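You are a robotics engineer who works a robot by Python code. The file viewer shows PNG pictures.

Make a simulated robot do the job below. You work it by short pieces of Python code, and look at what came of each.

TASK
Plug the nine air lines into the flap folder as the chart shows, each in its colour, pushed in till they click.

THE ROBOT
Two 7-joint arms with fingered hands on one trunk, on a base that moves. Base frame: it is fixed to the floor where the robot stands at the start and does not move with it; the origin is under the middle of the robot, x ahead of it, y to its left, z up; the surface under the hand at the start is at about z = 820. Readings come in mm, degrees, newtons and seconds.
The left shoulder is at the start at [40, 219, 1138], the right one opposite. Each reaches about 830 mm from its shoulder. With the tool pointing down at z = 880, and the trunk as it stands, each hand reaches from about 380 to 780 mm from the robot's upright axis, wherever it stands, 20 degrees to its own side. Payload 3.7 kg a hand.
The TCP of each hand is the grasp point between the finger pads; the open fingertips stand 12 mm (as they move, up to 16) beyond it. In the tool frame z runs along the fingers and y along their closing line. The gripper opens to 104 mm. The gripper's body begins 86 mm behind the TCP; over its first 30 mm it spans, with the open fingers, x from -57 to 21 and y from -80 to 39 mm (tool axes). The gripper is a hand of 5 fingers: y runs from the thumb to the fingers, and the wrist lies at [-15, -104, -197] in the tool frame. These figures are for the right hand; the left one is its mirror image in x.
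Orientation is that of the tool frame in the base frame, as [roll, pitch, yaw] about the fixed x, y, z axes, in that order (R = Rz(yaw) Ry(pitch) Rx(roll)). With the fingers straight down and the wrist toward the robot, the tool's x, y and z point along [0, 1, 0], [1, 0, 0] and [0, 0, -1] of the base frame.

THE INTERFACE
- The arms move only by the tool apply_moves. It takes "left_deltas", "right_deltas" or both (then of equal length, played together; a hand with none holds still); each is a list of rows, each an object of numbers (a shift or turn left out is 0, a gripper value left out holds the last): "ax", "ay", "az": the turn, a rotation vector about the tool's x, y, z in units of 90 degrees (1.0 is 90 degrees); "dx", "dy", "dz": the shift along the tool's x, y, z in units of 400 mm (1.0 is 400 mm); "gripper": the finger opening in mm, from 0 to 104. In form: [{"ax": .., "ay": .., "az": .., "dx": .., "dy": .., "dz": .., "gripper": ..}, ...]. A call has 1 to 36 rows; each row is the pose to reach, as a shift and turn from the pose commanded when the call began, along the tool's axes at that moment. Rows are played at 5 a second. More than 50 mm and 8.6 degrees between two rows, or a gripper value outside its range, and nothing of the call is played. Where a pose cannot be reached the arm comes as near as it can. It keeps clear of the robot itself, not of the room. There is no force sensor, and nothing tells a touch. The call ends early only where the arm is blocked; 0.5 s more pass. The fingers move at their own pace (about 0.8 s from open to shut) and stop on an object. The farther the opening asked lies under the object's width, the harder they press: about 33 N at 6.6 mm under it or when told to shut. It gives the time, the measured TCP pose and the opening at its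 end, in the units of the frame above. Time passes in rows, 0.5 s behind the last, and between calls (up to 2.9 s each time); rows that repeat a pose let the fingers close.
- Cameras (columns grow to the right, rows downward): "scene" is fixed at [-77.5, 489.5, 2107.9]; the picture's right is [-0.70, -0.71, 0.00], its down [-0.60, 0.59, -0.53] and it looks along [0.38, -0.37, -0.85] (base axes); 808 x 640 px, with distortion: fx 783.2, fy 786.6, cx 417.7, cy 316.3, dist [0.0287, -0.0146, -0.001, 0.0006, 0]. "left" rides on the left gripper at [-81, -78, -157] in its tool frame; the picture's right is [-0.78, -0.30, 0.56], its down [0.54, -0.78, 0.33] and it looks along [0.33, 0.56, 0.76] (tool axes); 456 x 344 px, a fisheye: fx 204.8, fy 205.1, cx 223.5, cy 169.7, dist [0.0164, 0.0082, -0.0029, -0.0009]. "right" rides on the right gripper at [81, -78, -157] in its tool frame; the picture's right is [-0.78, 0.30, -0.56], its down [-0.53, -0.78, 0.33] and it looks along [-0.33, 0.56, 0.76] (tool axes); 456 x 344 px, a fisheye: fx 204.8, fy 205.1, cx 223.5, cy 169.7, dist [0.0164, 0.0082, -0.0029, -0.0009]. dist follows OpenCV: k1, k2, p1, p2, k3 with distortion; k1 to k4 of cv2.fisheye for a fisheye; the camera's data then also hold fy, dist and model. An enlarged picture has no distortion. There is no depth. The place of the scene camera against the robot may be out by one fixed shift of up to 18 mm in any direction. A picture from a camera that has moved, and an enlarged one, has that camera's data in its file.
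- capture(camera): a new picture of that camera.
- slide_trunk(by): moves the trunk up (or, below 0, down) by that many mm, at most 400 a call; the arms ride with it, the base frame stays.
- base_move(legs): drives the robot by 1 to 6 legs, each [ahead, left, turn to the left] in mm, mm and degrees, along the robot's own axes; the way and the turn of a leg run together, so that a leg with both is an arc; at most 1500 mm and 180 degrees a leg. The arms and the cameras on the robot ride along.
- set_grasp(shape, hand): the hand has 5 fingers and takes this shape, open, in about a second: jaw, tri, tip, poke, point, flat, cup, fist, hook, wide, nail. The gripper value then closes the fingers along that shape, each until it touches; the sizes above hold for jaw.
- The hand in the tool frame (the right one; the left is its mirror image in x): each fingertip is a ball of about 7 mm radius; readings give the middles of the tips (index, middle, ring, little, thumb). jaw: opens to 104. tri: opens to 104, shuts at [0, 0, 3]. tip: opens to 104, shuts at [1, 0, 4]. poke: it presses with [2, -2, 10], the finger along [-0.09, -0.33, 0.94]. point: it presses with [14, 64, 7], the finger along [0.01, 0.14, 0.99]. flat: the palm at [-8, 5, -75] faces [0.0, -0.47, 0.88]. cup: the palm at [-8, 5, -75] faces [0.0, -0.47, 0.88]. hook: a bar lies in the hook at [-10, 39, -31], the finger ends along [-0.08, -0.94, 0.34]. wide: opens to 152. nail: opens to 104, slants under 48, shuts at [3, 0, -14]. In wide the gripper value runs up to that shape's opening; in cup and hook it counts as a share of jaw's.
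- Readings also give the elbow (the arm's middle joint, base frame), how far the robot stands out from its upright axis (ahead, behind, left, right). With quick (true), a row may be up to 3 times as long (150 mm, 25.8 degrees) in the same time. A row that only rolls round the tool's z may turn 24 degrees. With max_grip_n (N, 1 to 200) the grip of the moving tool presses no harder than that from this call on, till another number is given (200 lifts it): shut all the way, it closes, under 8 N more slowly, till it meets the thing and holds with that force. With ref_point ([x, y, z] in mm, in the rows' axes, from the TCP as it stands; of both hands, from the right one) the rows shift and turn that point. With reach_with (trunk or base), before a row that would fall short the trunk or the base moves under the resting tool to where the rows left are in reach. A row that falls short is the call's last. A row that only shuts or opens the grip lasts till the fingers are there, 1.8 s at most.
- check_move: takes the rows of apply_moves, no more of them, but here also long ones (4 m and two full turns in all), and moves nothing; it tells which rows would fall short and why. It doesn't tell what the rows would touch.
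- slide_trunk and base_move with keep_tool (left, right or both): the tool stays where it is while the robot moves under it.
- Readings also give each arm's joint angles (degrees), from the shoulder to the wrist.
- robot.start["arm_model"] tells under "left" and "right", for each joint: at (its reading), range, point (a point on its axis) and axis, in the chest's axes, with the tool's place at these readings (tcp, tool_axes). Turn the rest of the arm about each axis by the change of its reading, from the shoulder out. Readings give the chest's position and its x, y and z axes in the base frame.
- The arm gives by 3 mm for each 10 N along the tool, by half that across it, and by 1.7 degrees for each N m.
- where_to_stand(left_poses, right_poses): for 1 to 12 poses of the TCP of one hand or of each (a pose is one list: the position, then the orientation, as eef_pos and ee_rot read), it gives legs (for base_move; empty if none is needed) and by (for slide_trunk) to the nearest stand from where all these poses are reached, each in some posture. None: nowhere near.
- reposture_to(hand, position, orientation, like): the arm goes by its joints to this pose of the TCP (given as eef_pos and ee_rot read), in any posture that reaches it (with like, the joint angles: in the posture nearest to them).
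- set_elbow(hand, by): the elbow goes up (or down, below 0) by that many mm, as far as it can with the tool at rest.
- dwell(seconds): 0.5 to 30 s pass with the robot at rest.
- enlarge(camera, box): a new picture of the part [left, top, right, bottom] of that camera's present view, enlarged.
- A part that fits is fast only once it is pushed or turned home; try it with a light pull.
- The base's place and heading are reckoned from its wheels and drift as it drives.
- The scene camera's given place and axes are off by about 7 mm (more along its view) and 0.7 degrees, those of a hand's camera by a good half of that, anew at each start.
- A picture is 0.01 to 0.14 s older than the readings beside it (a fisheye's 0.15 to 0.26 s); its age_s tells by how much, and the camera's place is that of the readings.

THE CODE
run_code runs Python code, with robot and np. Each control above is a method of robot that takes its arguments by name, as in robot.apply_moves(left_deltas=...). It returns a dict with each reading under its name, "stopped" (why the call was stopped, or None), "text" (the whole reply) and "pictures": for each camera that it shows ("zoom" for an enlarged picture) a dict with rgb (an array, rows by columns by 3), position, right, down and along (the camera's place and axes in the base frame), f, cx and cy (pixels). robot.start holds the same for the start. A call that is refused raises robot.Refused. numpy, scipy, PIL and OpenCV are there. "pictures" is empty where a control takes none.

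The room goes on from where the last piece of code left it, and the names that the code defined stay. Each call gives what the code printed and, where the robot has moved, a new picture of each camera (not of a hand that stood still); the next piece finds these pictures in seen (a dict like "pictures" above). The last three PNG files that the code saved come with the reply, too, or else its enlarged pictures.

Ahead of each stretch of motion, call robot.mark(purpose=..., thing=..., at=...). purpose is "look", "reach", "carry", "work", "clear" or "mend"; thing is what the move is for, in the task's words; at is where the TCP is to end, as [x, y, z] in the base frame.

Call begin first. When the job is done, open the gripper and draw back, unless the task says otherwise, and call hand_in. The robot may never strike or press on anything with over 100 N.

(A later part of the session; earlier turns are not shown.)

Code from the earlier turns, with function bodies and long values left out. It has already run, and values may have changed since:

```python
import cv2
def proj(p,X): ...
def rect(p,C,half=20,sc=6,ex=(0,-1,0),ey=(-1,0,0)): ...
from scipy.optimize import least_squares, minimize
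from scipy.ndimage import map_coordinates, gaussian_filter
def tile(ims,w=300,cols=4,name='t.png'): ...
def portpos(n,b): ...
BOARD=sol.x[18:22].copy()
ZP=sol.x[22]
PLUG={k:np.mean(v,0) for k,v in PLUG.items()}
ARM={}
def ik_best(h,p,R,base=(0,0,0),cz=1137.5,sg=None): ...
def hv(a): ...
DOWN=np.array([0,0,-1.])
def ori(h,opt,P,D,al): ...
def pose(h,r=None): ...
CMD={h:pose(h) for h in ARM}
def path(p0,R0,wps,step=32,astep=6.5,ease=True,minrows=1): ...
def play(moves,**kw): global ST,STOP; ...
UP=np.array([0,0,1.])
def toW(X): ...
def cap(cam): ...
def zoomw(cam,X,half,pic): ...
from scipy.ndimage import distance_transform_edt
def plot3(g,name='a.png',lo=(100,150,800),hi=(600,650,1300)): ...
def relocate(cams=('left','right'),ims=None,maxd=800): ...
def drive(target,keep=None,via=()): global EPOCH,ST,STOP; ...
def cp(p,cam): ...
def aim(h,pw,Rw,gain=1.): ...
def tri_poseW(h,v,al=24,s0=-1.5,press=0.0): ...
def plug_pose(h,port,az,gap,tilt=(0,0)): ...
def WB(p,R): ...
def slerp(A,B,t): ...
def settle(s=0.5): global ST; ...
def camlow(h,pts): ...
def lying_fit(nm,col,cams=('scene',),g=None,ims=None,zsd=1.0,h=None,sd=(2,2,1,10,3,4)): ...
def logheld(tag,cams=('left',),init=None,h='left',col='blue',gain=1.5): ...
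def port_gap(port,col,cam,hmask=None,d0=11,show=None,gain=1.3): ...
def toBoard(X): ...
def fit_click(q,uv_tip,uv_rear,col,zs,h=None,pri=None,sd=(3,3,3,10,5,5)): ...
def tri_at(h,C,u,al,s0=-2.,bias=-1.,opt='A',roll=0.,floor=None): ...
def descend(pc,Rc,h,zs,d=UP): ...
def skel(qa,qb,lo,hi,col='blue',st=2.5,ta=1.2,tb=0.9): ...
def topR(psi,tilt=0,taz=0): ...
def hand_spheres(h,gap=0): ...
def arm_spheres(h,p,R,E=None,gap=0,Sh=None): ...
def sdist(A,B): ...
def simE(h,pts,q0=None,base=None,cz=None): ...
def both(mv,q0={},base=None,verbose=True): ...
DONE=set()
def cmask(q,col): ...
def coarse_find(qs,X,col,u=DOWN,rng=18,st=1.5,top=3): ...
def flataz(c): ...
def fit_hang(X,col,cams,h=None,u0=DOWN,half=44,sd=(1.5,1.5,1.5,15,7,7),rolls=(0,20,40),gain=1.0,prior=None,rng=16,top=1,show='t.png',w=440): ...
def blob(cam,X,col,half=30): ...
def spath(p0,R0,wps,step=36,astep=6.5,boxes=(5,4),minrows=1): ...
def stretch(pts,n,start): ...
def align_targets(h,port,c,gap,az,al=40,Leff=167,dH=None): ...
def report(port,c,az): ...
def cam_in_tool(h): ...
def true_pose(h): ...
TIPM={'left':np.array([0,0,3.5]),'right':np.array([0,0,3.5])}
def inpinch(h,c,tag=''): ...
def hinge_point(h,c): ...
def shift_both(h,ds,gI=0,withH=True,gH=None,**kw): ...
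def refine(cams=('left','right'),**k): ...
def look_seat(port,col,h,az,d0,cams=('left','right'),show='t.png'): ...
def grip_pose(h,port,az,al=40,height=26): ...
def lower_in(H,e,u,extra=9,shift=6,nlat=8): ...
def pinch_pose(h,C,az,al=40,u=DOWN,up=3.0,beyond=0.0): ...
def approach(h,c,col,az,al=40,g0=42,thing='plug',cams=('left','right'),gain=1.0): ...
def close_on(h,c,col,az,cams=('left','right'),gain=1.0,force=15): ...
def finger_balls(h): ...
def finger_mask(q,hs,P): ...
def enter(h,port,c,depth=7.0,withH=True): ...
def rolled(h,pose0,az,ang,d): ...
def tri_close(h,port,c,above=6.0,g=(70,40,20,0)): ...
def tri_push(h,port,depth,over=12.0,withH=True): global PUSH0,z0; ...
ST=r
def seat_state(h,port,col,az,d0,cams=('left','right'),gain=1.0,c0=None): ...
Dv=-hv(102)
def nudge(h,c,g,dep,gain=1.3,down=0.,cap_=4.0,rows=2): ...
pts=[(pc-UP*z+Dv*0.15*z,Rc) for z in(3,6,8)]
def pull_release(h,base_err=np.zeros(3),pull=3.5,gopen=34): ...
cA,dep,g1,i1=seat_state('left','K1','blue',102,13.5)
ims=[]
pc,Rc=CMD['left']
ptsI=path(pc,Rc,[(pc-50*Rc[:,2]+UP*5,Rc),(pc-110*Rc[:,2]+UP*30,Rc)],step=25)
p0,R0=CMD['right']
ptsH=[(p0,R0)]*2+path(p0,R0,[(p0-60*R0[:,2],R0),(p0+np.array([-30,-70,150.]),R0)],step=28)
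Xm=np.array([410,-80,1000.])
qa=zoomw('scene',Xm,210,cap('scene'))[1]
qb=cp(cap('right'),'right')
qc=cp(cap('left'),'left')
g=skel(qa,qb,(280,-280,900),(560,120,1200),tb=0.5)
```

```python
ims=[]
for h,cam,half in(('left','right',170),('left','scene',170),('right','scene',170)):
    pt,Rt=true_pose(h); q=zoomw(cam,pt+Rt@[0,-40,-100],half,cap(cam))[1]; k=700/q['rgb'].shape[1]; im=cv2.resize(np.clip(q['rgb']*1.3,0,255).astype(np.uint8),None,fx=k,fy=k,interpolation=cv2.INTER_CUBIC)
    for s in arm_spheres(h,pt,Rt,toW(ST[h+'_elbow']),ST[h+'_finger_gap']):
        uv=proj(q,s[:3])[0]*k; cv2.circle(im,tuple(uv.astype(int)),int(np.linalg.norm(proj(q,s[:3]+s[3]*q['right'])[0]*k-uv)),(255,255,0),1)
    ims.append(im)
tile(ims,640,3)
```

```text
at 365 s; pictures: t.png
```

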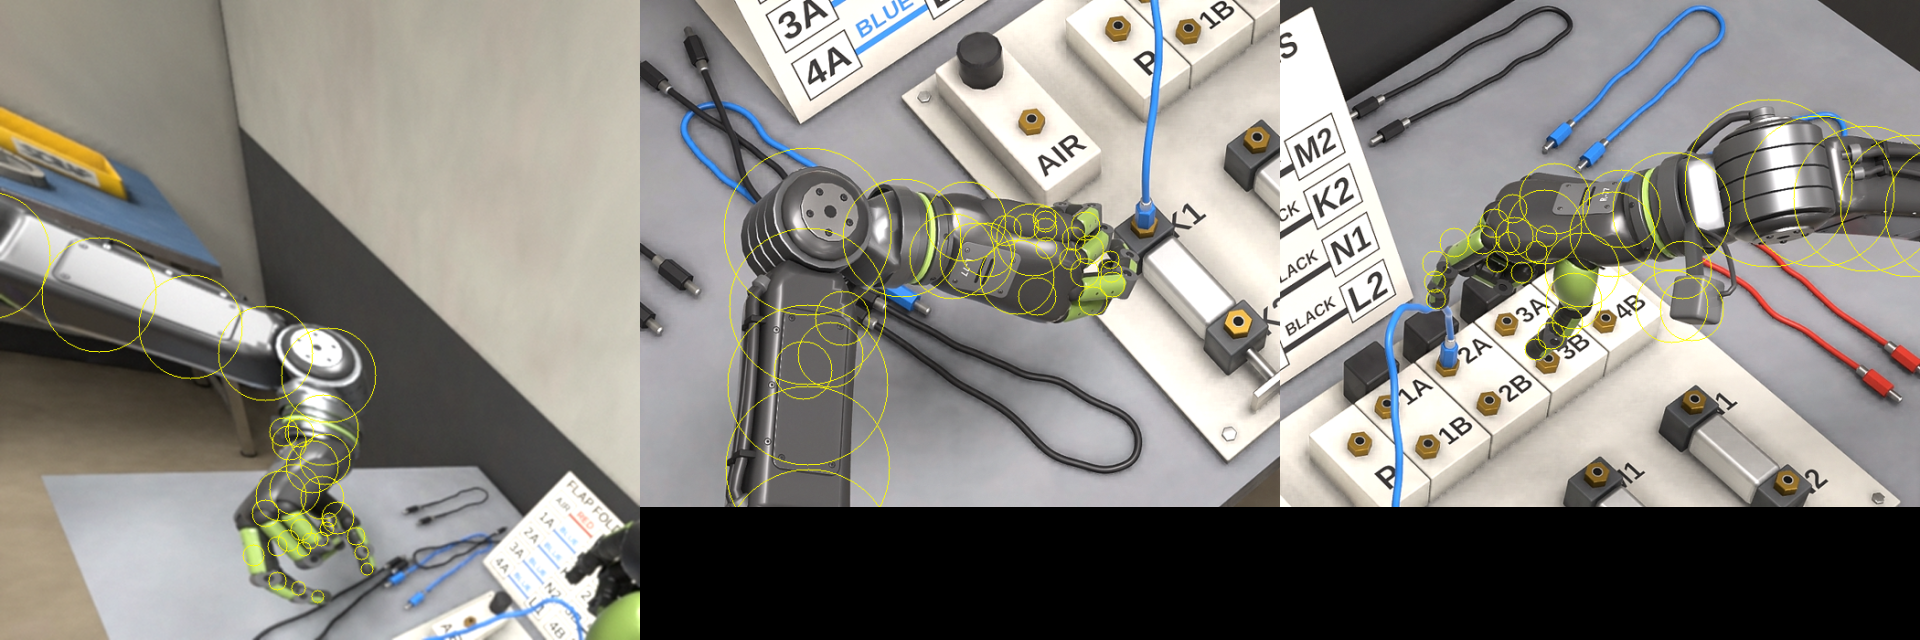

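```python
def hand_spheres(h,gap=0):
    o=gap/2
    S=[(0,7+o,3,7),(0,20+o*.9,-10,8),(2,34+o*.8,-24,9),(5,46+o*.45,-50,11),(6,30,-82,14),
       (0,-8-o,3,8),(1,-18-o*.8,-16,9.5),(2,-28-o*.6,-35,11),(8,-32-o*.3,-60,19),(5,-35,-85,25),
       (-9,-4,-47,8),(-25,-7,-55,8),(-36,-9,-62,8),(-10,14,-40,9),(-27,12,-46,9),(-13,36,-48,11),(-31,33,-50,11),(-47,24,-56,10),
       (-5,0,-95,26),(-35,0,-95,24),(-5,-40,-115,28),(-32,-40,-115,26),(-15,-65,-145,38),(-15,-104,-197,52),
       (81,-78,-157,22),(92,-86,-172,19),(50,-78,-160,18),(-18,28,-82,14),(-42,22,-82,14)]
    S=np.array(S,float)
    if h=='left': S[:,0]*=-1
    return S
LINES={'a':('2A','K1','blue'),'b':('2B','K2','black'),'c':('4A','L1','blue'),'d':('4B','L2','black'),'e':('1A','M1','blue'),'f':('1B','M2','black'),'g':('3A','N2','blue'),'h':('3B','N1','black'),'i':('AIR','P','red')}
def arch_model(n):
    A,B=[portpos(p,BOARD) for p in LINES[n][:2]]; s=np.linalg.norm(B-A); d=(B-A)/s; hh=np.sqrt(238**2-(s/2)**2)-5
    pl=np.array([(0,0),(0,36),(3,66),(max(s/2-28,s/4),36+hh-22),(s/2,36+hh)]); pl=np.vstack([pl,np.c_[s-pl[-2::-1,0],pl[-2::-1,1]]])
    L=np.r_[0,np.cumsum(np.linalg.norm(np.diff(pl,axis=0),axis=1))]; t=np.arange(0,L[-1],10)
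    return A+np.interp(t,L,pl[:,0])[:,None]*d+np.interp(t,L,pl[:,1])[:,None]*UP
ARCH={n:arch_model(n) for n in LINES}
ARCH['a'][:,:2]+=np.outer(np.clip((ARCH['a'][:,2]-930)/180,0,1),[18,12])
def pen(S,P):
    d=S[:,None,3]+3-np.linalg.norm(S[:,None,:3]-P[None],axis=2); return d.max(0)
def static_gap(S):
    # knob, chart, block tops
    k=np.array([540,35.]); gk=np.hypot(np.maximum(np.linalg.norm(S[:,:2]-k,axis=1)-20,0),np.maximum(S[:,2]-907,0))-S[:,3]
    xb=637+(S[:,1]-150)*(47/415); n=np.array([-264,0,140])/np.hypot(264,140); dch=(S[:,0]-xb)*n[0]+(S[:,2]-823)*n[2]
    gc=np.hypot(np.hypot(np.maximum(dch,0),np.maximum(S[:,2]-1090,0)*0.8),np.maximum(np.abs(S[:,1]+57)-212,0))-S[:,3]
    return min(gk.min(),gc.min())
def I_spheres(h,port,az,al=42,fore=True):
    R=ori(h,'A',DOWN,-hv(az),al); p=portpos(port,BOARD)+UP*16-R@TIPM[h]; S=arm_spheres(h,p,R,None,24); S2=arm_spheres(h,p-40*R[:,2]+UP*15,R,None,36)
    W=S[23,:3]; dirn=hv(az+(25 if h=='left' else -25)); F=np.array([np.r_[W+dirn*t+UP*0.12*t,46] for t in(50,100,150,200,250)])
    return np.vstack([S,S2]+([F] if fore else []))
AZS={'left':range(80,215,10),'right':range(150,285,10)}
COST={}
for n,(pa,pb,_) in LINES.items():
    for port in(pa,pb):
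        for h in ARM:
            for az in AZS[h]:
                S=I_spheres(h,port,az); c={}
                for m,P_ in ARCH.items():
                    if m==n: continue
                    pe=pen(S,P_); w=np.where(P_[:,2]<945,40,np.where(P_[:,2]<990,2.5,1)); pe=np.where(P_[:,2]<945,pe+8,pe)
                    c[m]=float((w*np.maximum(pe,0)**2).max()/400)
                c['static']=(max(15-static_gap(S),0)/5)**2; COST[port,h,az]=c
HANG={}
for n,(pa,pb,_) in LINES.items():
    for port in(pa,pb):
        K_=portpos(port,BOARD)
        for m,P_ in ARCH.items():
            if m!=n: HANG[port,m]=max(35-np.linalg.norm(P_[:,:2]-K_[:2],axis=1).min(),0)**2/250
def port_cost(port,done,h):
    return min((sum(COST[port,h,az][m] for m in done)+COST[port,h,az]['static']+sum(HANG[port,m] for m in done),az) for az in AZS[h])
from functools import lru_cache
@lru_cache(None)
def line_cost(n,done):
    return min((sum(port_cost(p,done,h)[0] for p in LINES[n][:2]),h) for h in ARM)
import itertools
res=[]
for perm in itertools.permutations('bcdefghi'):
    done=frozenset('a'); t=0
    for n in perm: t+=line_cost(n,done)[0]; done=done|{n}
    res.append((t,perm))
res.sort()
for t,perm in res[:60:6]: print(round(t,1),''.join(perm))
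done=frozenset('a')
for n in res[0][1]:
    print(n,LINES[n],{h:[(round(port_cost(p,done,h)[0],1),port_cost(p,done,h)[1]) for p in LINES[n][:2]] for h in ARM}); done=done|{n}
```

```text
1.8 hgcbfedi
1.9 hegcbdfi
1.9 hgcbefid
1.9 hgecbfdi
2.1 hegdcbfi
2.3 hfgcbeid
2.3 fehgcbid
2.3 fhegcbid
2.3 fhgceibd
2.3 hfegcbid
h ('3B', 'N1', 'black') {'left': [(0.0, 140), (0.0, 90)], 'right': [(0.0, 150), (0.0, 150)]}
g ('3A', 'N2', 'blue') {'left': [(1.2, 160), (0.0, 80)], 'right': [(0.0, 260), (0.0, 150)]}
c ('4A', 'L1', 'blue') {'left': [(0.2, 180), (0.0, 120)], 'right': [(0.0, 180), (0.0, 150)]}
b ('2B', 'K2', 'black') {'left': [(0.0, 110), (0.0, 80)], 'right': [(0.4, 160), (0.0, 150)]}
f ('1B', 'M2', 'black') {'left': [(np.float64(1.6), 80), (0.0, 120)], 'right': [(np.float64(2.2), 170), (0.0, 150)]}
e ('1A', 'M1', 'blue') {'left': [(np.float64(0.0), 80), (0.2, 210)], 'right': [(np.float64(9.3), 170), (0.2, 170)]}
d ('4B', 'L2', 'black') {'left': [(0.8, 180), (0.0, 120)], 'right': [(0.0, 200), (0.0, 150)]}
i ('AIR', 'P', 'red') {'left': [(0.0, 80), (0.0, 80)], 'right': [(0.0, 270), (1.0, 150)]}
at 365 s; pictures: none, as the robot has not moved
```

```python
def tube_mask(q,col):
    f=q['rgb'].astype(int)
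    return (f[...,2]-f[...,0]>45) if col=='blue' else (f[...,0]-f[...,1]>70) if col=='red' else f.mean(2)<60
def fit_tube(P0,qs,col,its=(14,8,4,2),ends=(5,5),wsm=6.):
    """snake: pull a 3D polyline onto the tube's pixels in several pictures"""
    Ds=[distance_transform_edt(~tube_mask(q,col))-distance_transform_edt(tube_mask(q,col)) for q in qs]; P=P0.copy(); n=len(P); a,b=ends
    from scipy.interpolate import CubicSpline
    kn=np.linspace(a-1,n-b,9); Bm=np.stack([CubicSpline(kn,np.eye(9)[i],bc_type='natural')(np.clip(np.arange(n),kn[0],kn[-1])) for i in range(1,8)],1)
    x=np.zeros(21)
    for sc in its:
        def f(x):
            X=P0+Bm@x.reshape(7,3); r=[]
            for q,D in zip(qs,Ds):
                uv=proj(q,X); mm=np.linalg.norm(X-q['position'],axis=1)/q['f']; d=(map_coordinates(D,[uv[:,1],uv[:,0]],order=1,mode='nearest')*mm+3).clip(0)
                r.append(np.sqrt(np.log1p((d/sc)**2))*3)
            L=np.linalg.norm(np.diff(X,axis=0),axis=1)
            return np.concatenate(r+[x/60,np.diff(x.reshape(7,3),2,axis=0).ravel()/25,(L-L.mean())/3])
        x=least_squares(f,x,diff_step=None,x_scale=5,max_nfev=40).x
    return P0+Bm@x.reshape(7,3)
def draw_tube(qs,Ps,w=600):
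    ims=[]
    for q in qs:
        k=w/q['rgb'].shape[1]; im=cv2.resize(q['rgb'],None,fx=k,fy=k,interpolation=cv2.INTER_CUBIC)
        for P_ in Ps:
            for uv in (proj(q,P_)+0.5)*k: cv2.circle(im,tuple(uv.astype(int)),1,(255,255,0),-1)
        ims.append(im)
    return ims
qs=[qa,qb,qc]; ARCH['a']=fit_tube(ARCH['a'],qs,'blue'); tile(draw_tube(qs,[ARCH['a']]),600,3); print(ARCH['a'][::3].round(), np.linalg.norm(np.diff(ARCH['a'],axis=0),axis=1).sum())
def recost(m):
    P_=ARCH[m]
    for (port,h,az),c in COST.items():
        if m in c:
            pe=pen(I_spheres(h,port,az),P_); w=np.where(P_[:,2]<945,40,np.where(P_[:,2]<990,2.5,1)); pe=np.where(P_[:,2]<945,pe+8,pe); c[m]=float((w*np.maximum(pe,0)**2).max()/400)
    for (port,m2) in HANG:
        if m2==m: HANG[port,m]=max(35-np.linalg.norm(P_[:,:2]-portpos(port,BOARD)[:2],axis=1).min(),0)**2/250
recost('a')
def table(order,hands,done0='a'):
    done=set(done0)
    for n,hh in zip(order,hands):
        h={'l':'left','r':'right'}[hh]
        for p in LINES[n][:2]: print(n,p,h,'hang %.1f'%sum(HANG[p,m] for m in done),' '.join('%d:%.0f'%(az,sum(COST[p,h,az][m] for m in done)+COST[p,h,az]['static']) for az in AZS[h]))
        done.add(n)
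table('efhgcbdi','llrrlrrl'); print(); table('fe','ll')
```

```text
[[ 482. -199.  884.]
 [ 482. -199.  914.]
 [ 482. -198.  939.]
 [ 475. -187.  961.]
 [ 465. -173.  990.]
 [ 456. -156. 1025.]
 [ 448. -133. 1055.]
 [ 444. -109. 1078.]
 [ 440.  -89. 1097.]
 [ 432.  -70. 1110.]
 [ 417.  -52. 1095.]
 [ 399.  -37. 1074.]
 [ 382.  -24. 1055.]
 [ 367.  -11. 1035.]
 [ 355.    4. 1008.]
 [ 345.   20.  979.]
 [ 335.   33.  953.]
 [ 332.   33.  925.]
 [ 332.   34.  895.]] 562.8376349976484
e 1A left hang 0.0 80:0 90:0 100:0 110:0 120:0 130:0 140:0 150:0 160:17 170:4 180:2 190:0 200:1 210:23
e M1 left hang 0.0 80:2 90:5 100:3 110:2 120:0 130:0 140:0 150:0 160:0 170:0 180:0 190:0 200:0 210:0
f 1B left hang 2.2 80:0 90:0 100:0 110:0 120:0 130:0 140:11 150:44 160:1 170:0 180:0 190:0 200:0 210:0
f M2 left hang 0.0 80:0 90:0 100:0 110:0 120:0 130:0 140:0 150:0 160:0 170:0 180:0 190:0 200:0 210:0
h 3B right hang 0.0 150:0 160:0 170:0 180:0 190:0 200:0 210:0 220:0 230:0 240:0 250:0 260:0 270:0 280:0
h N1 right hang 0.0 150:0 160:0 170:0 180:0 190:0 200:0 210:0 220:0 230:0 240:0 250:0 260:0 270:0 280:0
g 3A right hang 0.0 150:35 160:9 170:31 180:6 190:2 200:4 210:6 220:13 230:12 240:17 250:6 260:0 270:0 280:0
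g N2 right hang 0.0 150:0 160:0 170:0 180:0 190:0 200:0 210:0 220:0 230:0 240:0 250:0 260:0 270:0 280:0
c 4A left hang 0.0 80:10 90:13 100:25 110:104 120:69 130:35 140:24 150:42 160:58 170:3 180:0 190:6 200:9 210:4
c L1 left hang 0.0 80:0 90:2 100:3 110:1 120:0 130:0 140:0 150:0 160:0 170:0 180:0 190:0 200:0 210:0
b 2B right hang 0.0 150:5 160:11 170:3 180:7 190:7 200:34 210:2 220:23 230:45 240:54 250:25 260:22 270:44 280:45
b K2 right hang 0.0 150:0 160:0 170:0 180:0 190:0 200:0 210:0 220:0 230:0 240:0 250:2 260:2 270:2 280:4
d 4B right hang 0.0 150:15 160:0 170:1 180:0 190:0 200:0 210:0 220:0 230:0 240:0 250:0 260:0 270:0 280:0
d L2 right hang 0.0 150:0 160:0 170:0 180:0 190:0 200:0 210:0 220:0 230:0 240:1 250:3 260:2 270:5 280:9
i AIR left hang 0.0 80:0 90:0 100:0 110:0 120:0 130:0 140:0 150:0 160:0 170:0 180:0 190:1 200:1 210:2
i P left hang 0.0 80:0 90:0 100:0 110:0 120:0 130:0 140:0 150:4 160:33 170:45 180:13 190:9 200:12 210:19

f 1B left hang 1.9 80:0 90:0 100:0 110:0 120:0 130:0 140:11 150:44 160:1 170:0 180:0 190:0 200:0 210:0
f M2 left hang 0.0 80:0 90:0 100:0 110:0 120:0 130:0 140:0 150:0 160:0 170:0 180:0 190:0 200:0 210:0
e 1A left hang 0.0 80:0 90:0 100:6 110:18 120:12 130:12 140:9 150:3 160:18 170:9 180:8 190:7 200:33 210:71
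e M1 left hang 0.0 80:4 90:5 100:3 110:2 120:0 130:0 140:0 150:0 160:0 170:0 180:0 190:3 200:3 210:0
at 365 s; pictures: t.png
```

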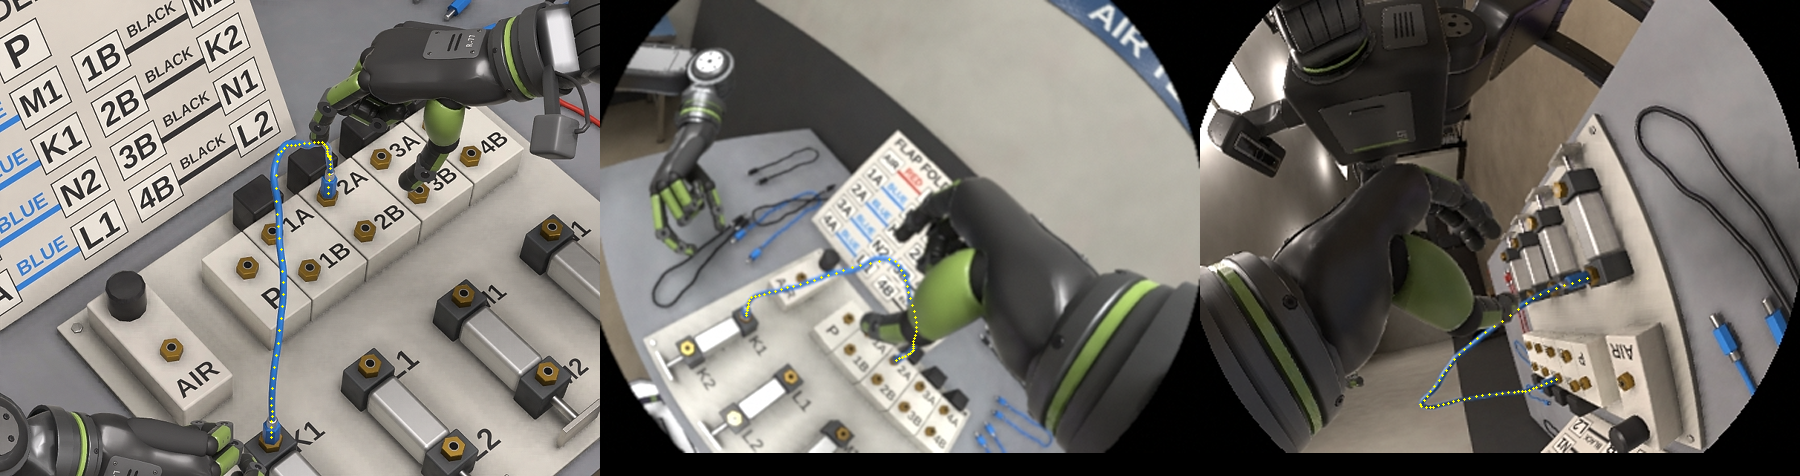

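```python
ZT=822.6
def trace(q,col,C,az,L=520,step=8,z=ZT+3.2):
    """follow a lying tube in a top view, from the plug with barrel centre C and pin azimuth az"""
    m=tube_mask(q,col).astype(np.float32); P=[np.array([C[0],C[1],z])-26*hv(az)]; a=az+180
    while len(P)*step<L:
        best=None
        for da in range(-36,37,3):
            d=hv(a+da); n=hv(a+da+90); X=np.array([P[-1]+d*t+n*o for t in(step*.5,step,step*1.5) for o in(-2.2,0,2.2)]); uv=proj(q,X)
            s=map_coordinates(m,[uv[:,1],uv[:,0]],order=1).mean()-0.003*abs(da)
            if best is None or s>best[0]: best=(s,da)
        if best[0]<0.25 and len(P)>3: break
        a+=best[1]; X=P[-1]+hv(a)*step; n=hv(a+90); o=np.arange(-5,5.01,.5); uv=proj(q,X+o[:,None]*n); w=map_coordinates(m,[uv[:,1],uv[:,0]],order=1)
        if w.sum()>2: X=X+n*(w@o)/w.sum()
        P.append(X)
    return np.array(P)
q=zoomw('scene',np.array([490,-630,826.]),170,cap('scene'))[1]
T=trace(q,'blue',PLUG['bR1b'][:2],PLUG['bR1b'][2]); tile(draw_tube([q],[T],800),800,1); print(len(T)*8,T[::3,:2].round().tolist())
def margins(poses,base,cz=1137.5):
    return [ik_best(h,p,R,base,cz,sg=-1)[0] for h,p,R in poses]
def stand_search(poses,xs=range(-180,41,40),ys=range(-400,301,50),hs=range(-45,46,15),top=8,near=None):
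    out=[]
    for x in xs:
        for y in ys:
            if x>55+0.087*y: continue
            for hd in hs:
                m=[]
                for h,p,R in poses:
                    m.append(ik_best(h,p,R,(x,y,hd),sg=-1)[0])
                    if m[-1]<5: break
                if len(m)==len(poses) and min(m)>=5: out.append((min(m)-(0.01*np.hypot(x-near[0],y-near[1]) if near is not None else 0),(x,y,hd),np.round(m).astype(int).tolist()))
    out.sort(key=lambda o:-o[0])
    for o in out[:top]: print(o[1],o[2])
    return out
def Ipose(h,port,az,al=42,up=20): R=ori(h,'A',DOWN,-hv(az),al); return (h,portpos(port,BOARD)+UP*up-R@TIPM[h],R)
i=24; tg=T[i-2]-T[i+2]; psi=np.degrees(np.arctan2(tg[1],tg[0]))-90; print(T[i],psi)
poses=[('right',T[i],topR(psi)),Ipose('left','1A',115),Ipose('left','M1',125),('right',np.array([475,-130,1160.]),topR(90,20,240)),('right',np.array([375,-178,1085.]),topR(90,20,240))]
_=stand_search(poses,ys=range(-350,51,50),hs=range(-45,16,15))
```

```text
32 [[486.0, -527.0], [478.0, -550.0]]
Traceback (most recent call last):
  File "code157", line 36, in <module>
    i=24; tg=T[i-2]-T[i+2]; psi=np.degrees(np.arctan2(tg[1],tg[0]))-90; print(T[i],psi)
             ~^^^^^
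IndexError: index 22 is out of bounds for axis 0 with size 4
at 365 s; pictures: t.png
```

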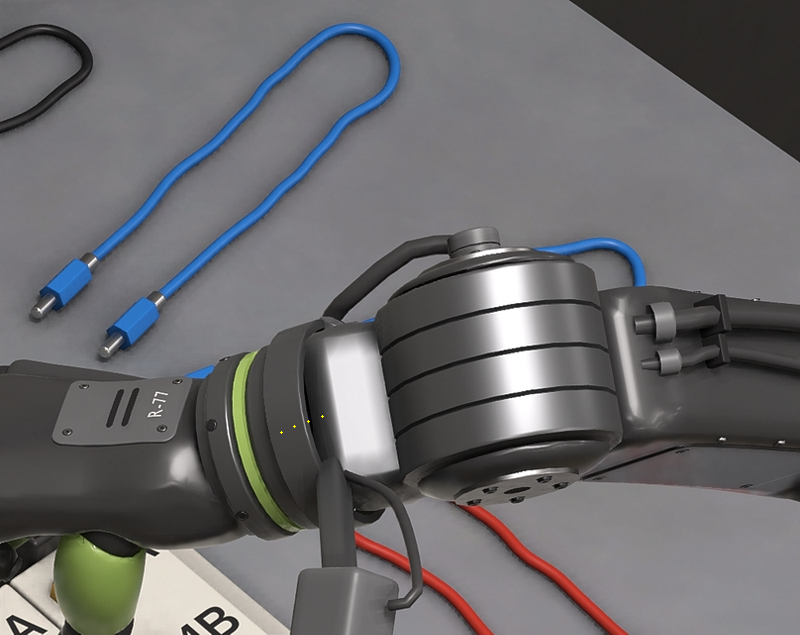

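```python
Xp=np.r_[PLUG['bR1b'][:2],826]-208*hv(PLUG['bR1b'][2]); psi=PLUG['bR1b'][2]-90; print(Xp,psi)
poses=[('right',Xp,topR(psi)),Ipose('left','1A',115),Ipose('left','M1',125),('right',np.array([475,-130,1160.]),topR(90,20,240)),('right',np.array([375,-178,1085.]),topR(90,20,240))]
_=stand_search(poses,ys=range(-350,51,50),hs=range(-45,16,15),top=14)
print(margins(poses,(-99,0,-15)))
```

```text
[ 427.48042094 -699.3312541   826.        ] -18.623145134375036
(-60, -50, 0) [48, 33, 38, 40, 37]
(-60, -100, 0) [62, 32, 33, 43, 36]
(-20, 0, 0) [40, 34, 34, 38, 31]
(-60, -150, 0) [59, 30, 29, 47, 36]
(-20, -50, 0) [57, 40, 30, 42, 28]
(-60, 0, 0) [28, 27, 34, 36, 40]
(-60, -200, 0) [50, 27, 26, 41, 38]
(-60, -50, -15) [30, 43, 25, 34, 43]
(-20, -100, 0) [62, 39, 25, 46, 27]
(20, 50, 0) [27, 31, 24, 34, 28]
(20, 0, 0) [50, 38, 31, 39, 23]
(-100, -100, 0) [52, 23, 42, 40, 46]
(-60, -250, 0) [43, 22, 25, 34, 41]
(-100, -150, 0) [63, 22, 38, 41, 46]
[-99, np.float64(37.981866254805794), np.float64(39.10075234790247), np.float64(11.61635809707883), np.float64(37.154312708664065)]
at 365 s; pictures: none, as the robot has not moved
```

```python
robot.mark(purpose='reach',thing='blue air line for 1A-M1',at=(Xp+UP*70).tolist())
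drive((-60,-80,0)); settle(0.5); relocate()
ST=robot.set_grasp(shape='nail',hand='right'); print(ST['right_fingertips'])
Rp=topR(psi); p0,R0=CMD['right']
pts=path(p0,R0,[WB(np.array([420,-330,1130.]),slerp(R0,Rp,0.55)),WB(Xp+[0,60,130],Rp),WB(Xp+UP*50,Rp)],step=42,astep=7.5)
both({'right':pts})
print(min(-pen(arm_spheres('right',toW(p),R,None,100),ARCH['a']).max() for p,R in pts))
```

```text
legs [[50.4, -75.3, 15.1]] now [-55.7 -79.1   0.7] stopped None t 367.3 [('left', [308.0, 151.0, 1001.0]), ('right', [397.0, -35.0, 1175.0])]
drift [-1.01  0.63 -0.02] n [('left', 7), ('right', 7)] rms 0.91
[[-0.2, 56.9, 3.3], [-9.2, -4.4, -46.8], [-25.0, -7.0, -55.1], [-35.9, -8.5, -62.1], [-0.4, -58.5, 1.6]]
right 20 rows; min margin 15 end 40 jump 14 q [93, 83, -107, 72, 88, -41, 11] elbow [  48. -606. 1137.]
  arms gap 242 at row 0 spheres [17, 5] end 705
65.86022105448937
at 369 s; pictures: scene, right, left, 2774_zoom.png, 2775_zoom.png, 2776_zoom.png
```

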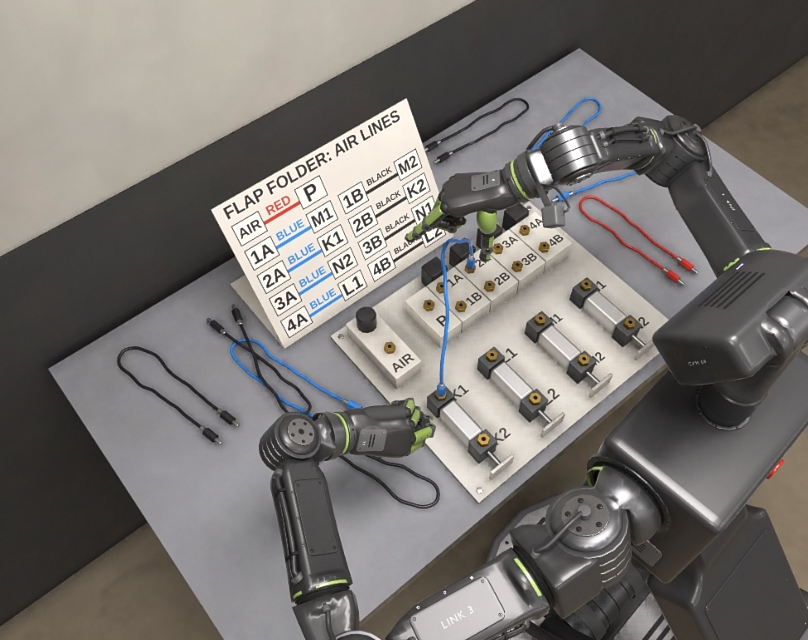

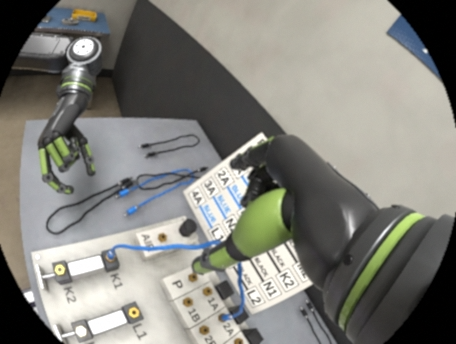

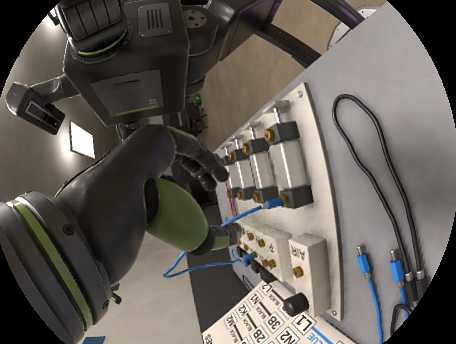

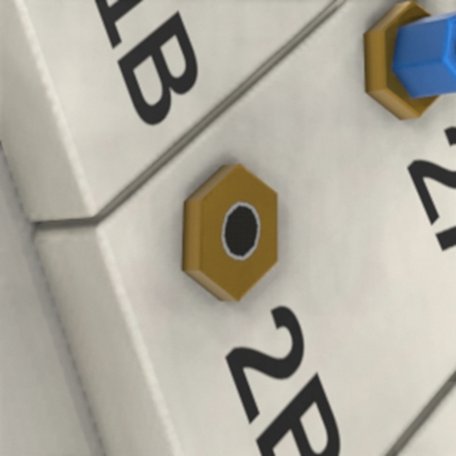

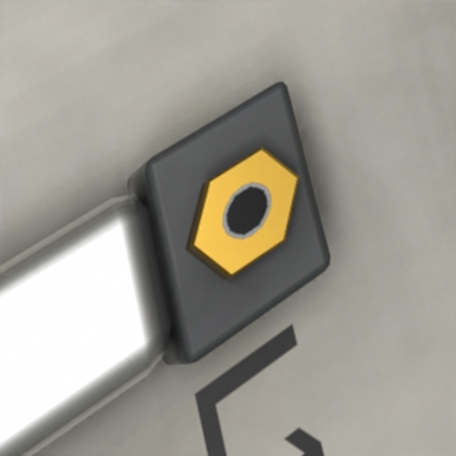

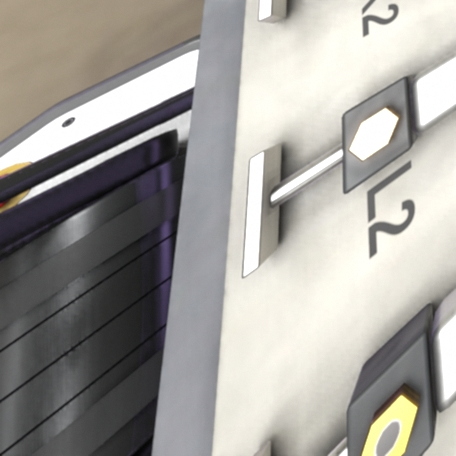

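```python
robot.mark(purpose='reach',thing='blue air line for 1A-M1',at=pts[-1][0].tolist())
r=play({'right':(pts,list(np.linspace(100,17,len(pts)-2))+[17,17])},max_grip_n=5); settle(0.5); print(ST['right_fingertips'])
qr=zoomw('right',Xp,120,cap('right'))[1]; qs_=zoomw('scene',np.array([470,-640,826.]),170,cap('scene'))[1]
T=trace(qs_,'blue',PLUG['bR1b'][:2],PLUG['bR1b'][2]); T2=trace(cp(cap('right'),'right'),'blue',PLUG['bR1b'][:2],PLUG['bR1b'][2])
tile(draw_tube([qs_,qr],[T,T2],700),700,2); print(len(T)*8,len(T2)*8); print(T[::3,:2].round().tolist()); print(T2[::3,:2].round().tolist())
```

```text
t 374.1 stopped None
right [ 429.9 -699.7  875.3] err [ 1.2  0.1 -0.7] [-0.1 -0.1 -0.1] gap 17.3 tips [2.8, 15.6, -12.8] [1.8, -16.3, -14.0] q [59, 82, -67, 72, 81, -45, 12] elbow [45.9, -607.9, 1115.1] cz 1138.6
[[2.8, 15.6, -12.8], [-9.2, -4.4, -46.8], [-25.0, -7.0, -55.1], [-37.0, -8.3, -61.0], [1.8, -16.3, -14.0]]
240 216
[[486.0, -527.0], [479.0, -550.0], [469.0, -572.0], [463.0, -595.0], [452.0, -616.0], [441.0, -638.0], [433.0, -660.0], [426.0, -683.0], [418.0, -706.0], [417.0, -729.0]]
[[486.0, -527.0], [478.0, -550.0], [470.0, -572.0], [464.0, -595.0], [452.0, -617.0], [442.0, -638.0], [434.0, -661.0], [427.0, -684.0], [419.0, -707.0]]
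at 375 s; pictures: scene, right, t.png
```

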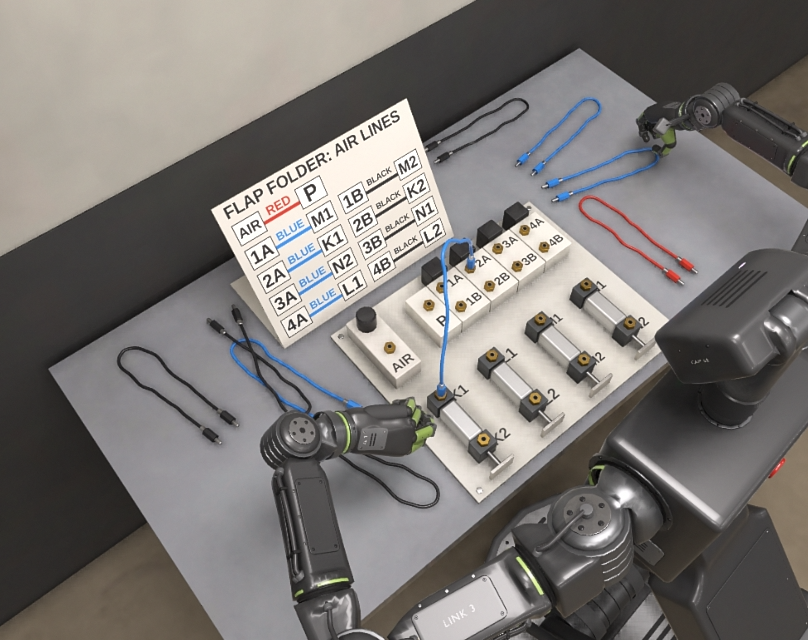

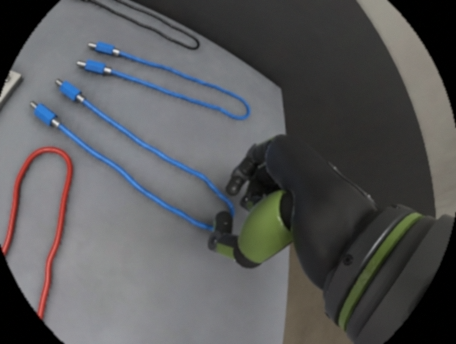

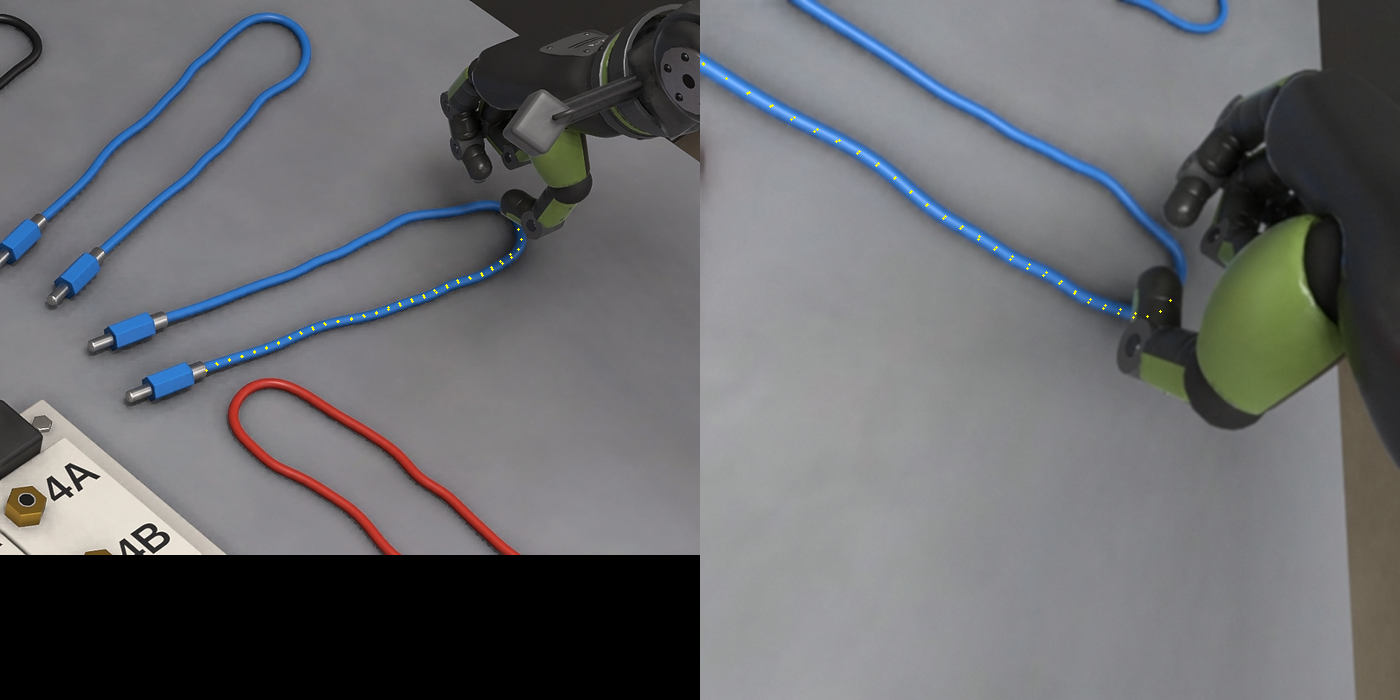

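```python
pt,Rt=true_pose('right'); print(pt); ims=[]
for cam in('scene','right'):
    cen=pt+Rt@[2,0,-12]; q=zoomw(cam,cen,48,cap(cam))[1]; v=cen-q['position']; v/=np.linalg.norm(v); ex=q['right']-(q['right']@v)*v; ex/=np.linalg.norm(ex); ey=np.cross(v,ex); sc=8
    im,_=rect(q,cen,48,sc,ex,ey); im=np.clip(im*1.6,0,255).astype(np.uint8).copy()
    def px(X):
        D=np.atleast_2d(X)-q['position']; D=q['position']+D*(((cen-q['position'])@v)/(D@v))[:,None]-cen
        return np.c_[D@ex,D@ey]*sc+(im.shape[0]-1)/2
    for c_,r_ in((ST['right_fingertips'][0],7),(ST['right_fingertips'][4],8.2)):
        Xc=pt+Rt@c_
        for uv in px([Xc+r_*(np.cos(a)*ex+np.sin(a)*ey) for a in np.linspace(0,6.28,30)]+[Xc]): cv2.circle(im,tuple((uv*16).astype(int)),16,(255,255,0),-1,cv2.LINE_AA,4)
    for z,col in((-6,(255,0,0)),(0,(0,255,0))):
        a=px([pt+Rt@[2,-45,z],pt+Rt@[2,45,z]]).astype(int); cv2.line(im,tuple(a[0]),tuple(a[1]),col,1)
    ims.append(im)
tile(ims,768,2)
```

```text
[ 430.05012678 -699.38222069  875.45777695]
at 375 s; pictures: t.png
```

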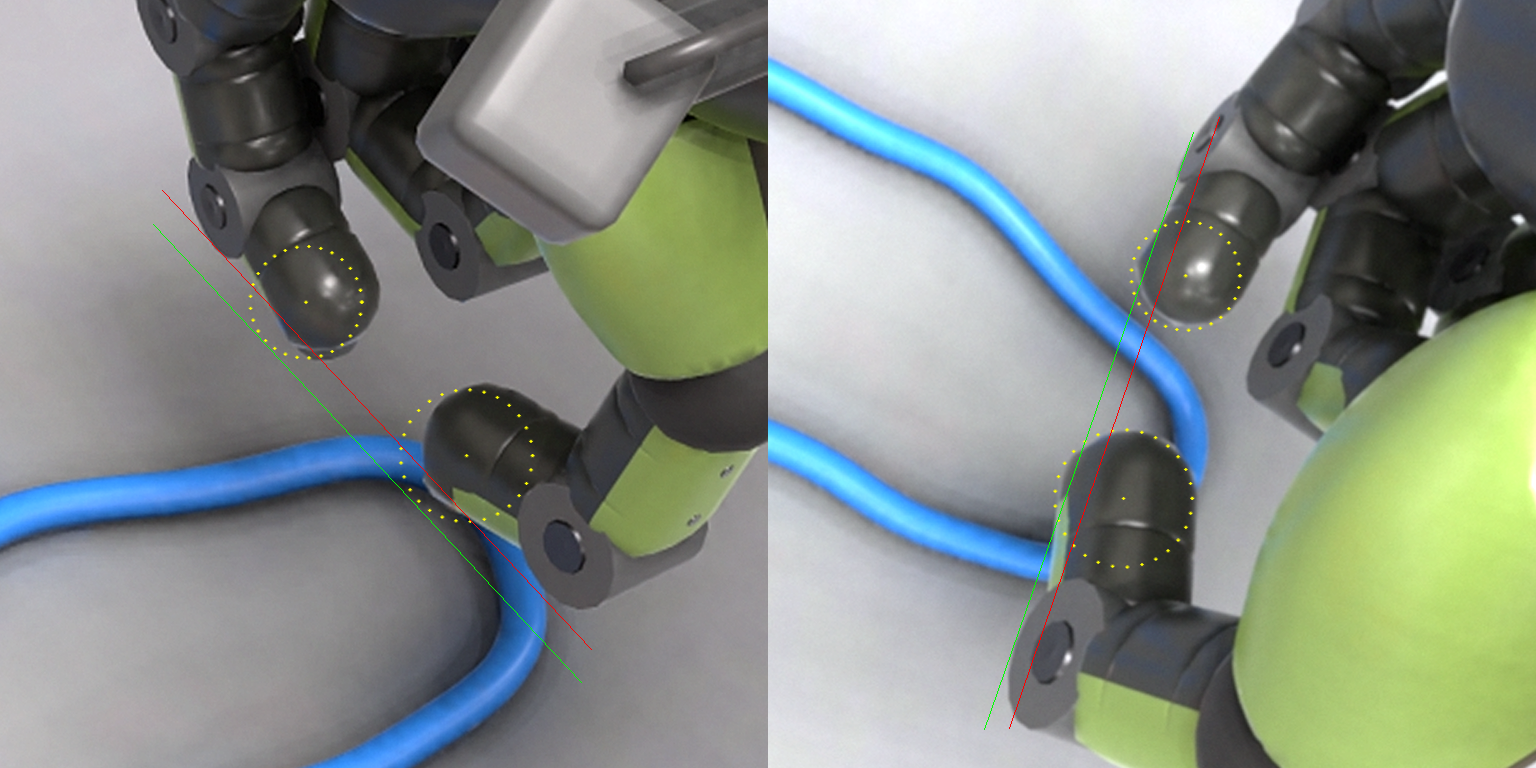

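```python
def nail_target(h,T,i,sign=1):
    tg=(T[i-2]-T[i+2])*sign; psi=np.degrees(np.arctan2(tg[1],tg[0]))-90; R=topR(psi); sx=1 if h=='right' else -1
    X=np.mean(T[i-1:i+2],0); return np.r_[(X-R@[2.3*sx,-0.3,0])[:2],ZT-5-1.5],R,psi
pw,Rw,psi=nail_target('right',T2,23); print(pw,psi); t=aim('right',pw,Rw); p0,R0=CMD['right']
pts=[(t[0]+(p0-t[0])*[f,f,0]+UP*z,slerp(t[1],R0,f)) for f,z in((0.6,46),(0.2,30),(0,17),(0,8),(0,3),(0,0))]
robot.mark(purpose='reach',thing='blue air line for 1A-M1',at=t[0].tolist())
r=play({'right':(pts+[pts[-1]],[17]*6+[0])},max_grip_n=5); settle(0.5); print(ST['right_fingertips'],ST['right_finger_gap'])
def look_tips(h,cams,half=40,gain=1.5,w=640,cen=(2,0,-10)):
    pt,Rt=true_pose(h); qs=[zoomw(c,pt+Rt@cen,half,cap(c))[1] for c in cams]; tile([np.clip(q['rgb']*gain,0,255).astype(np.uint8) for q in qs if q is not None],w,len(cams))
look_tips('right',('scene','right'))
```

```text
[ 420.83301013 -701.08604873  816.1       ] -15.13534677886959
t 377.4 stopped None
right [ 421.9 -700.6  817.4] err [2.4 0.9 0.8] [ 0.  -0.1  0. ] gap 0.1 tips [4.1, 4.2, -13.3] [1.2, -9.8, -13.4] q [52, 81, -69, 68, 89, -36, 3] elbow [49.3, -605.4, 1106.1] cz 1138.7
[[3.3, 2.9, -13.0], [-7.9, -4.3, -50.3], [-24.7, -6.6, -57.6], [-36.2, -7.9, -63.6], [1.7, -9.0, -14.9]] 0.1
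at 378 s; pictures: scene, right, t.png
```

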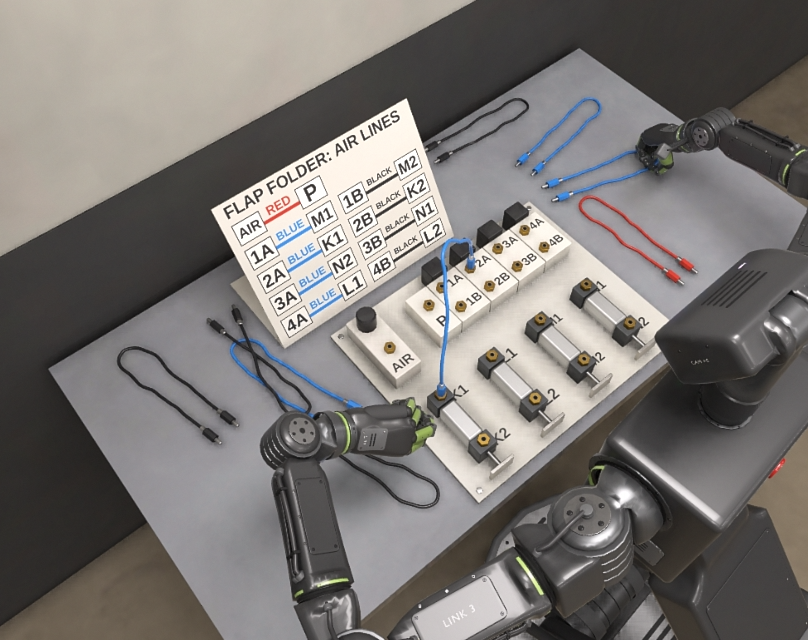

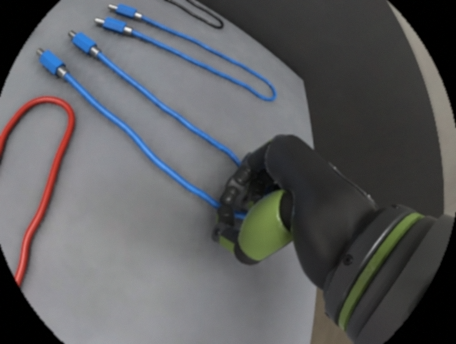

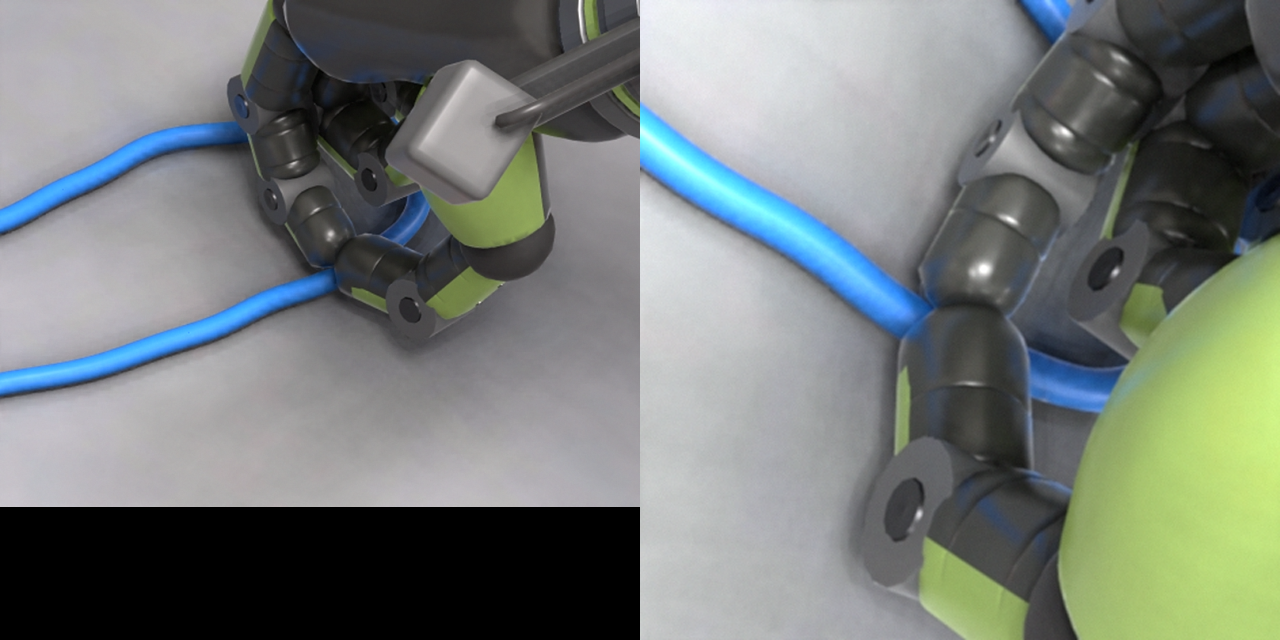

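```python
p0,R0=CMD['right']; robot.mark(purpose='carry',thing='blue air line for 1A-M1',at=(p0+UP*24).tolist())
r=play({'right':([(p0+UP*z,R0) for z in(6,14,24)],None)}); settle(0.5); print(ST['right_fingertips'],ST['right_finger_gap'])
look_tips('right',('scene','right'))
```

```text
t 379.0 stopped None
right [ 420.7 -700.9  840.4] err [ 1.2  0.6 -0.2] [ 0.  -0.1  0. ] gap 0.1 tips [4.1, 2.3, -13.1] [3.0, -7.3, -15.3] q [54, 82, -68, 71, 88, -39, 4] elbow [40.7, -607.6, 1111.5] cz 1138.6
[[4.1, 2.7, -14.9], [-8.0, -3.5, -56.6], [-25.6, -4.7, -64.0], [-37.0, -6.1, -69.0], [2.1, -6.7, -16.0]] 0.1
at 379 s; pictures: scene, right, t.png
```

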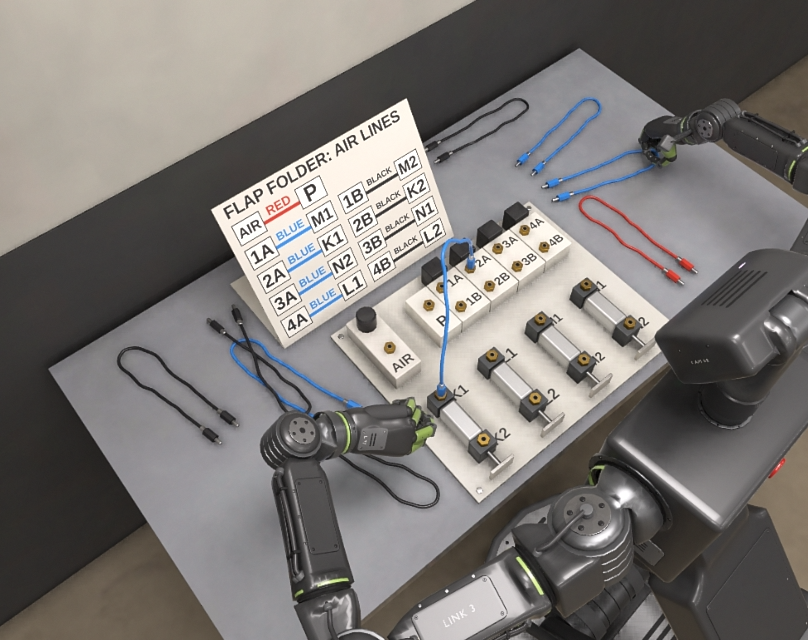

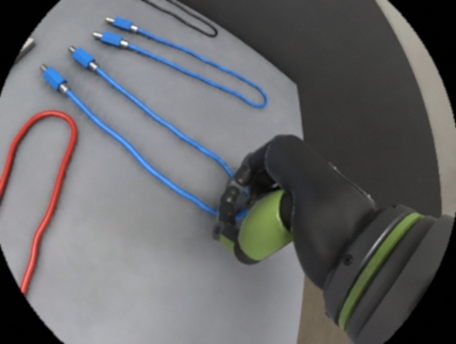

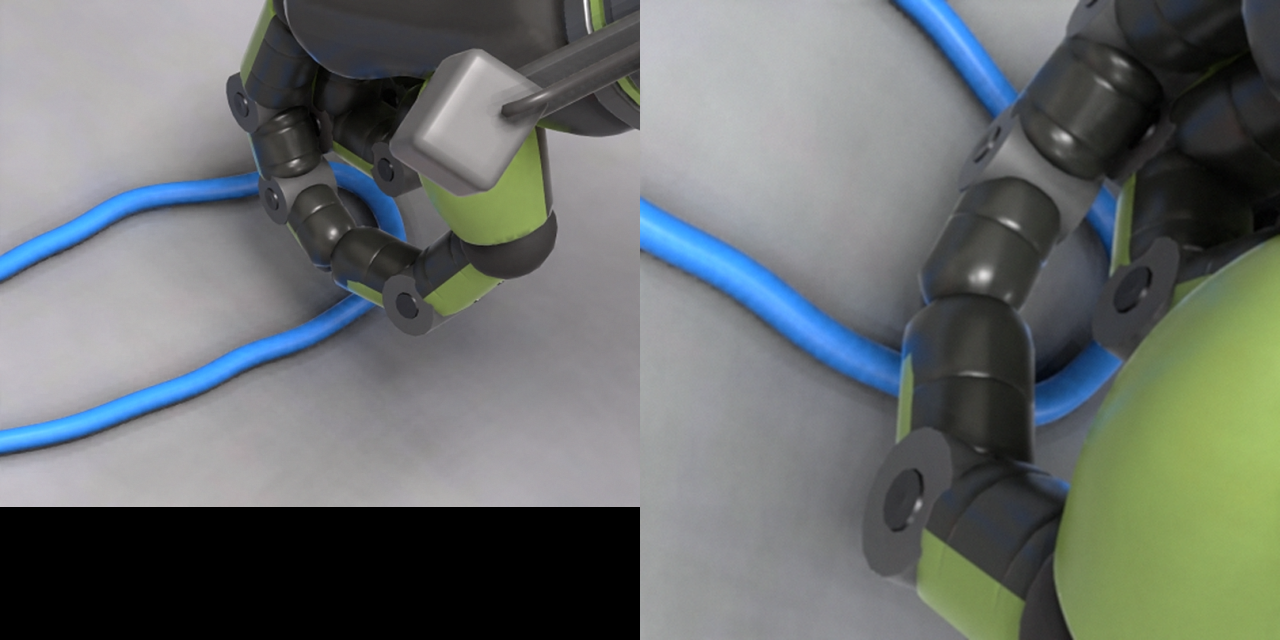

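```python
Cb=np.r_[PLUG['bR1b'][:2],ZP]; paz=PLUG['bR1b'][2]
Rx0=topR(paz-90); Rx1=topR(paz-90,30,paz); Rh=topR(paz-90,15,paz+180)
poses=[('left',Cb,Rx0),('left',Cb-45*hv(paz)+UP*150,Rx1),('right',np.array([421,-701,835.]),Rh),('right',np.array([440,-640,1140.]),topR(paz-90))]
print('hand-over only'); _=stand_search(poses,xs=range(-140,41,40),ys=range(-650,-149,50),hs=range(-45,16,15),top=8)
poses2=[Ipose('left','1A',125),Ipose('left','M1',150),('right',np.array([475,-130,1160.]),topR(90,20,240)),('right',np.array([375,-178,1085.]),topR(90,20,240))]
print('all'); _=stand_search(poses+poses2,xs=range(-140,41,20),ys=range(-500,-99,50),hs=range(-45,16,10),top=8)
```

```text
hand-over only
(-60, -300, -30) [44, 46, 57, 41]
(-100, -400, -15) [44, 53, 50, 40]
(-140, -400, -15) [41, 50, 61, 40]
(-60, -250, -30) [40, 51, 57, 44]
(-20, -250, -30) [40, 48, 63, 44]
(-60, -400, -15) [46, 46, 41, 39]
(-100, -450, -15) [52, 51, 48, 39]
(-20, -300, -30) [41, 38, 56, 45]
all
(-40, -400, 5) [20, 29, 21, 27, 17, 16, 16, 34]
(-60, -400, 5) [19, 27, 25, 28, 14, 20, 13, 34]
(-20, -400, 5) [22, 30, 17, 25, 19, 12, 19, 35]
(-40, -350, 5) [11, 20, 25, 29, 23, 12, 27, 43]
(-80, -300, -5) [11, 21, 46, 36, 27, 10, 12, 37]
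(0, -450, 5) [32, 40, 10, 23, 15, 15, 10, 26]
(-20, -400, 15) [9, 17, 12, 21, 14, 19, 34, 38]
(-60, -350, 5) [9, 18, 29, 27, 20, 16, 24, 43]
at 379 s; pictures: none, as the robot has not moved
```

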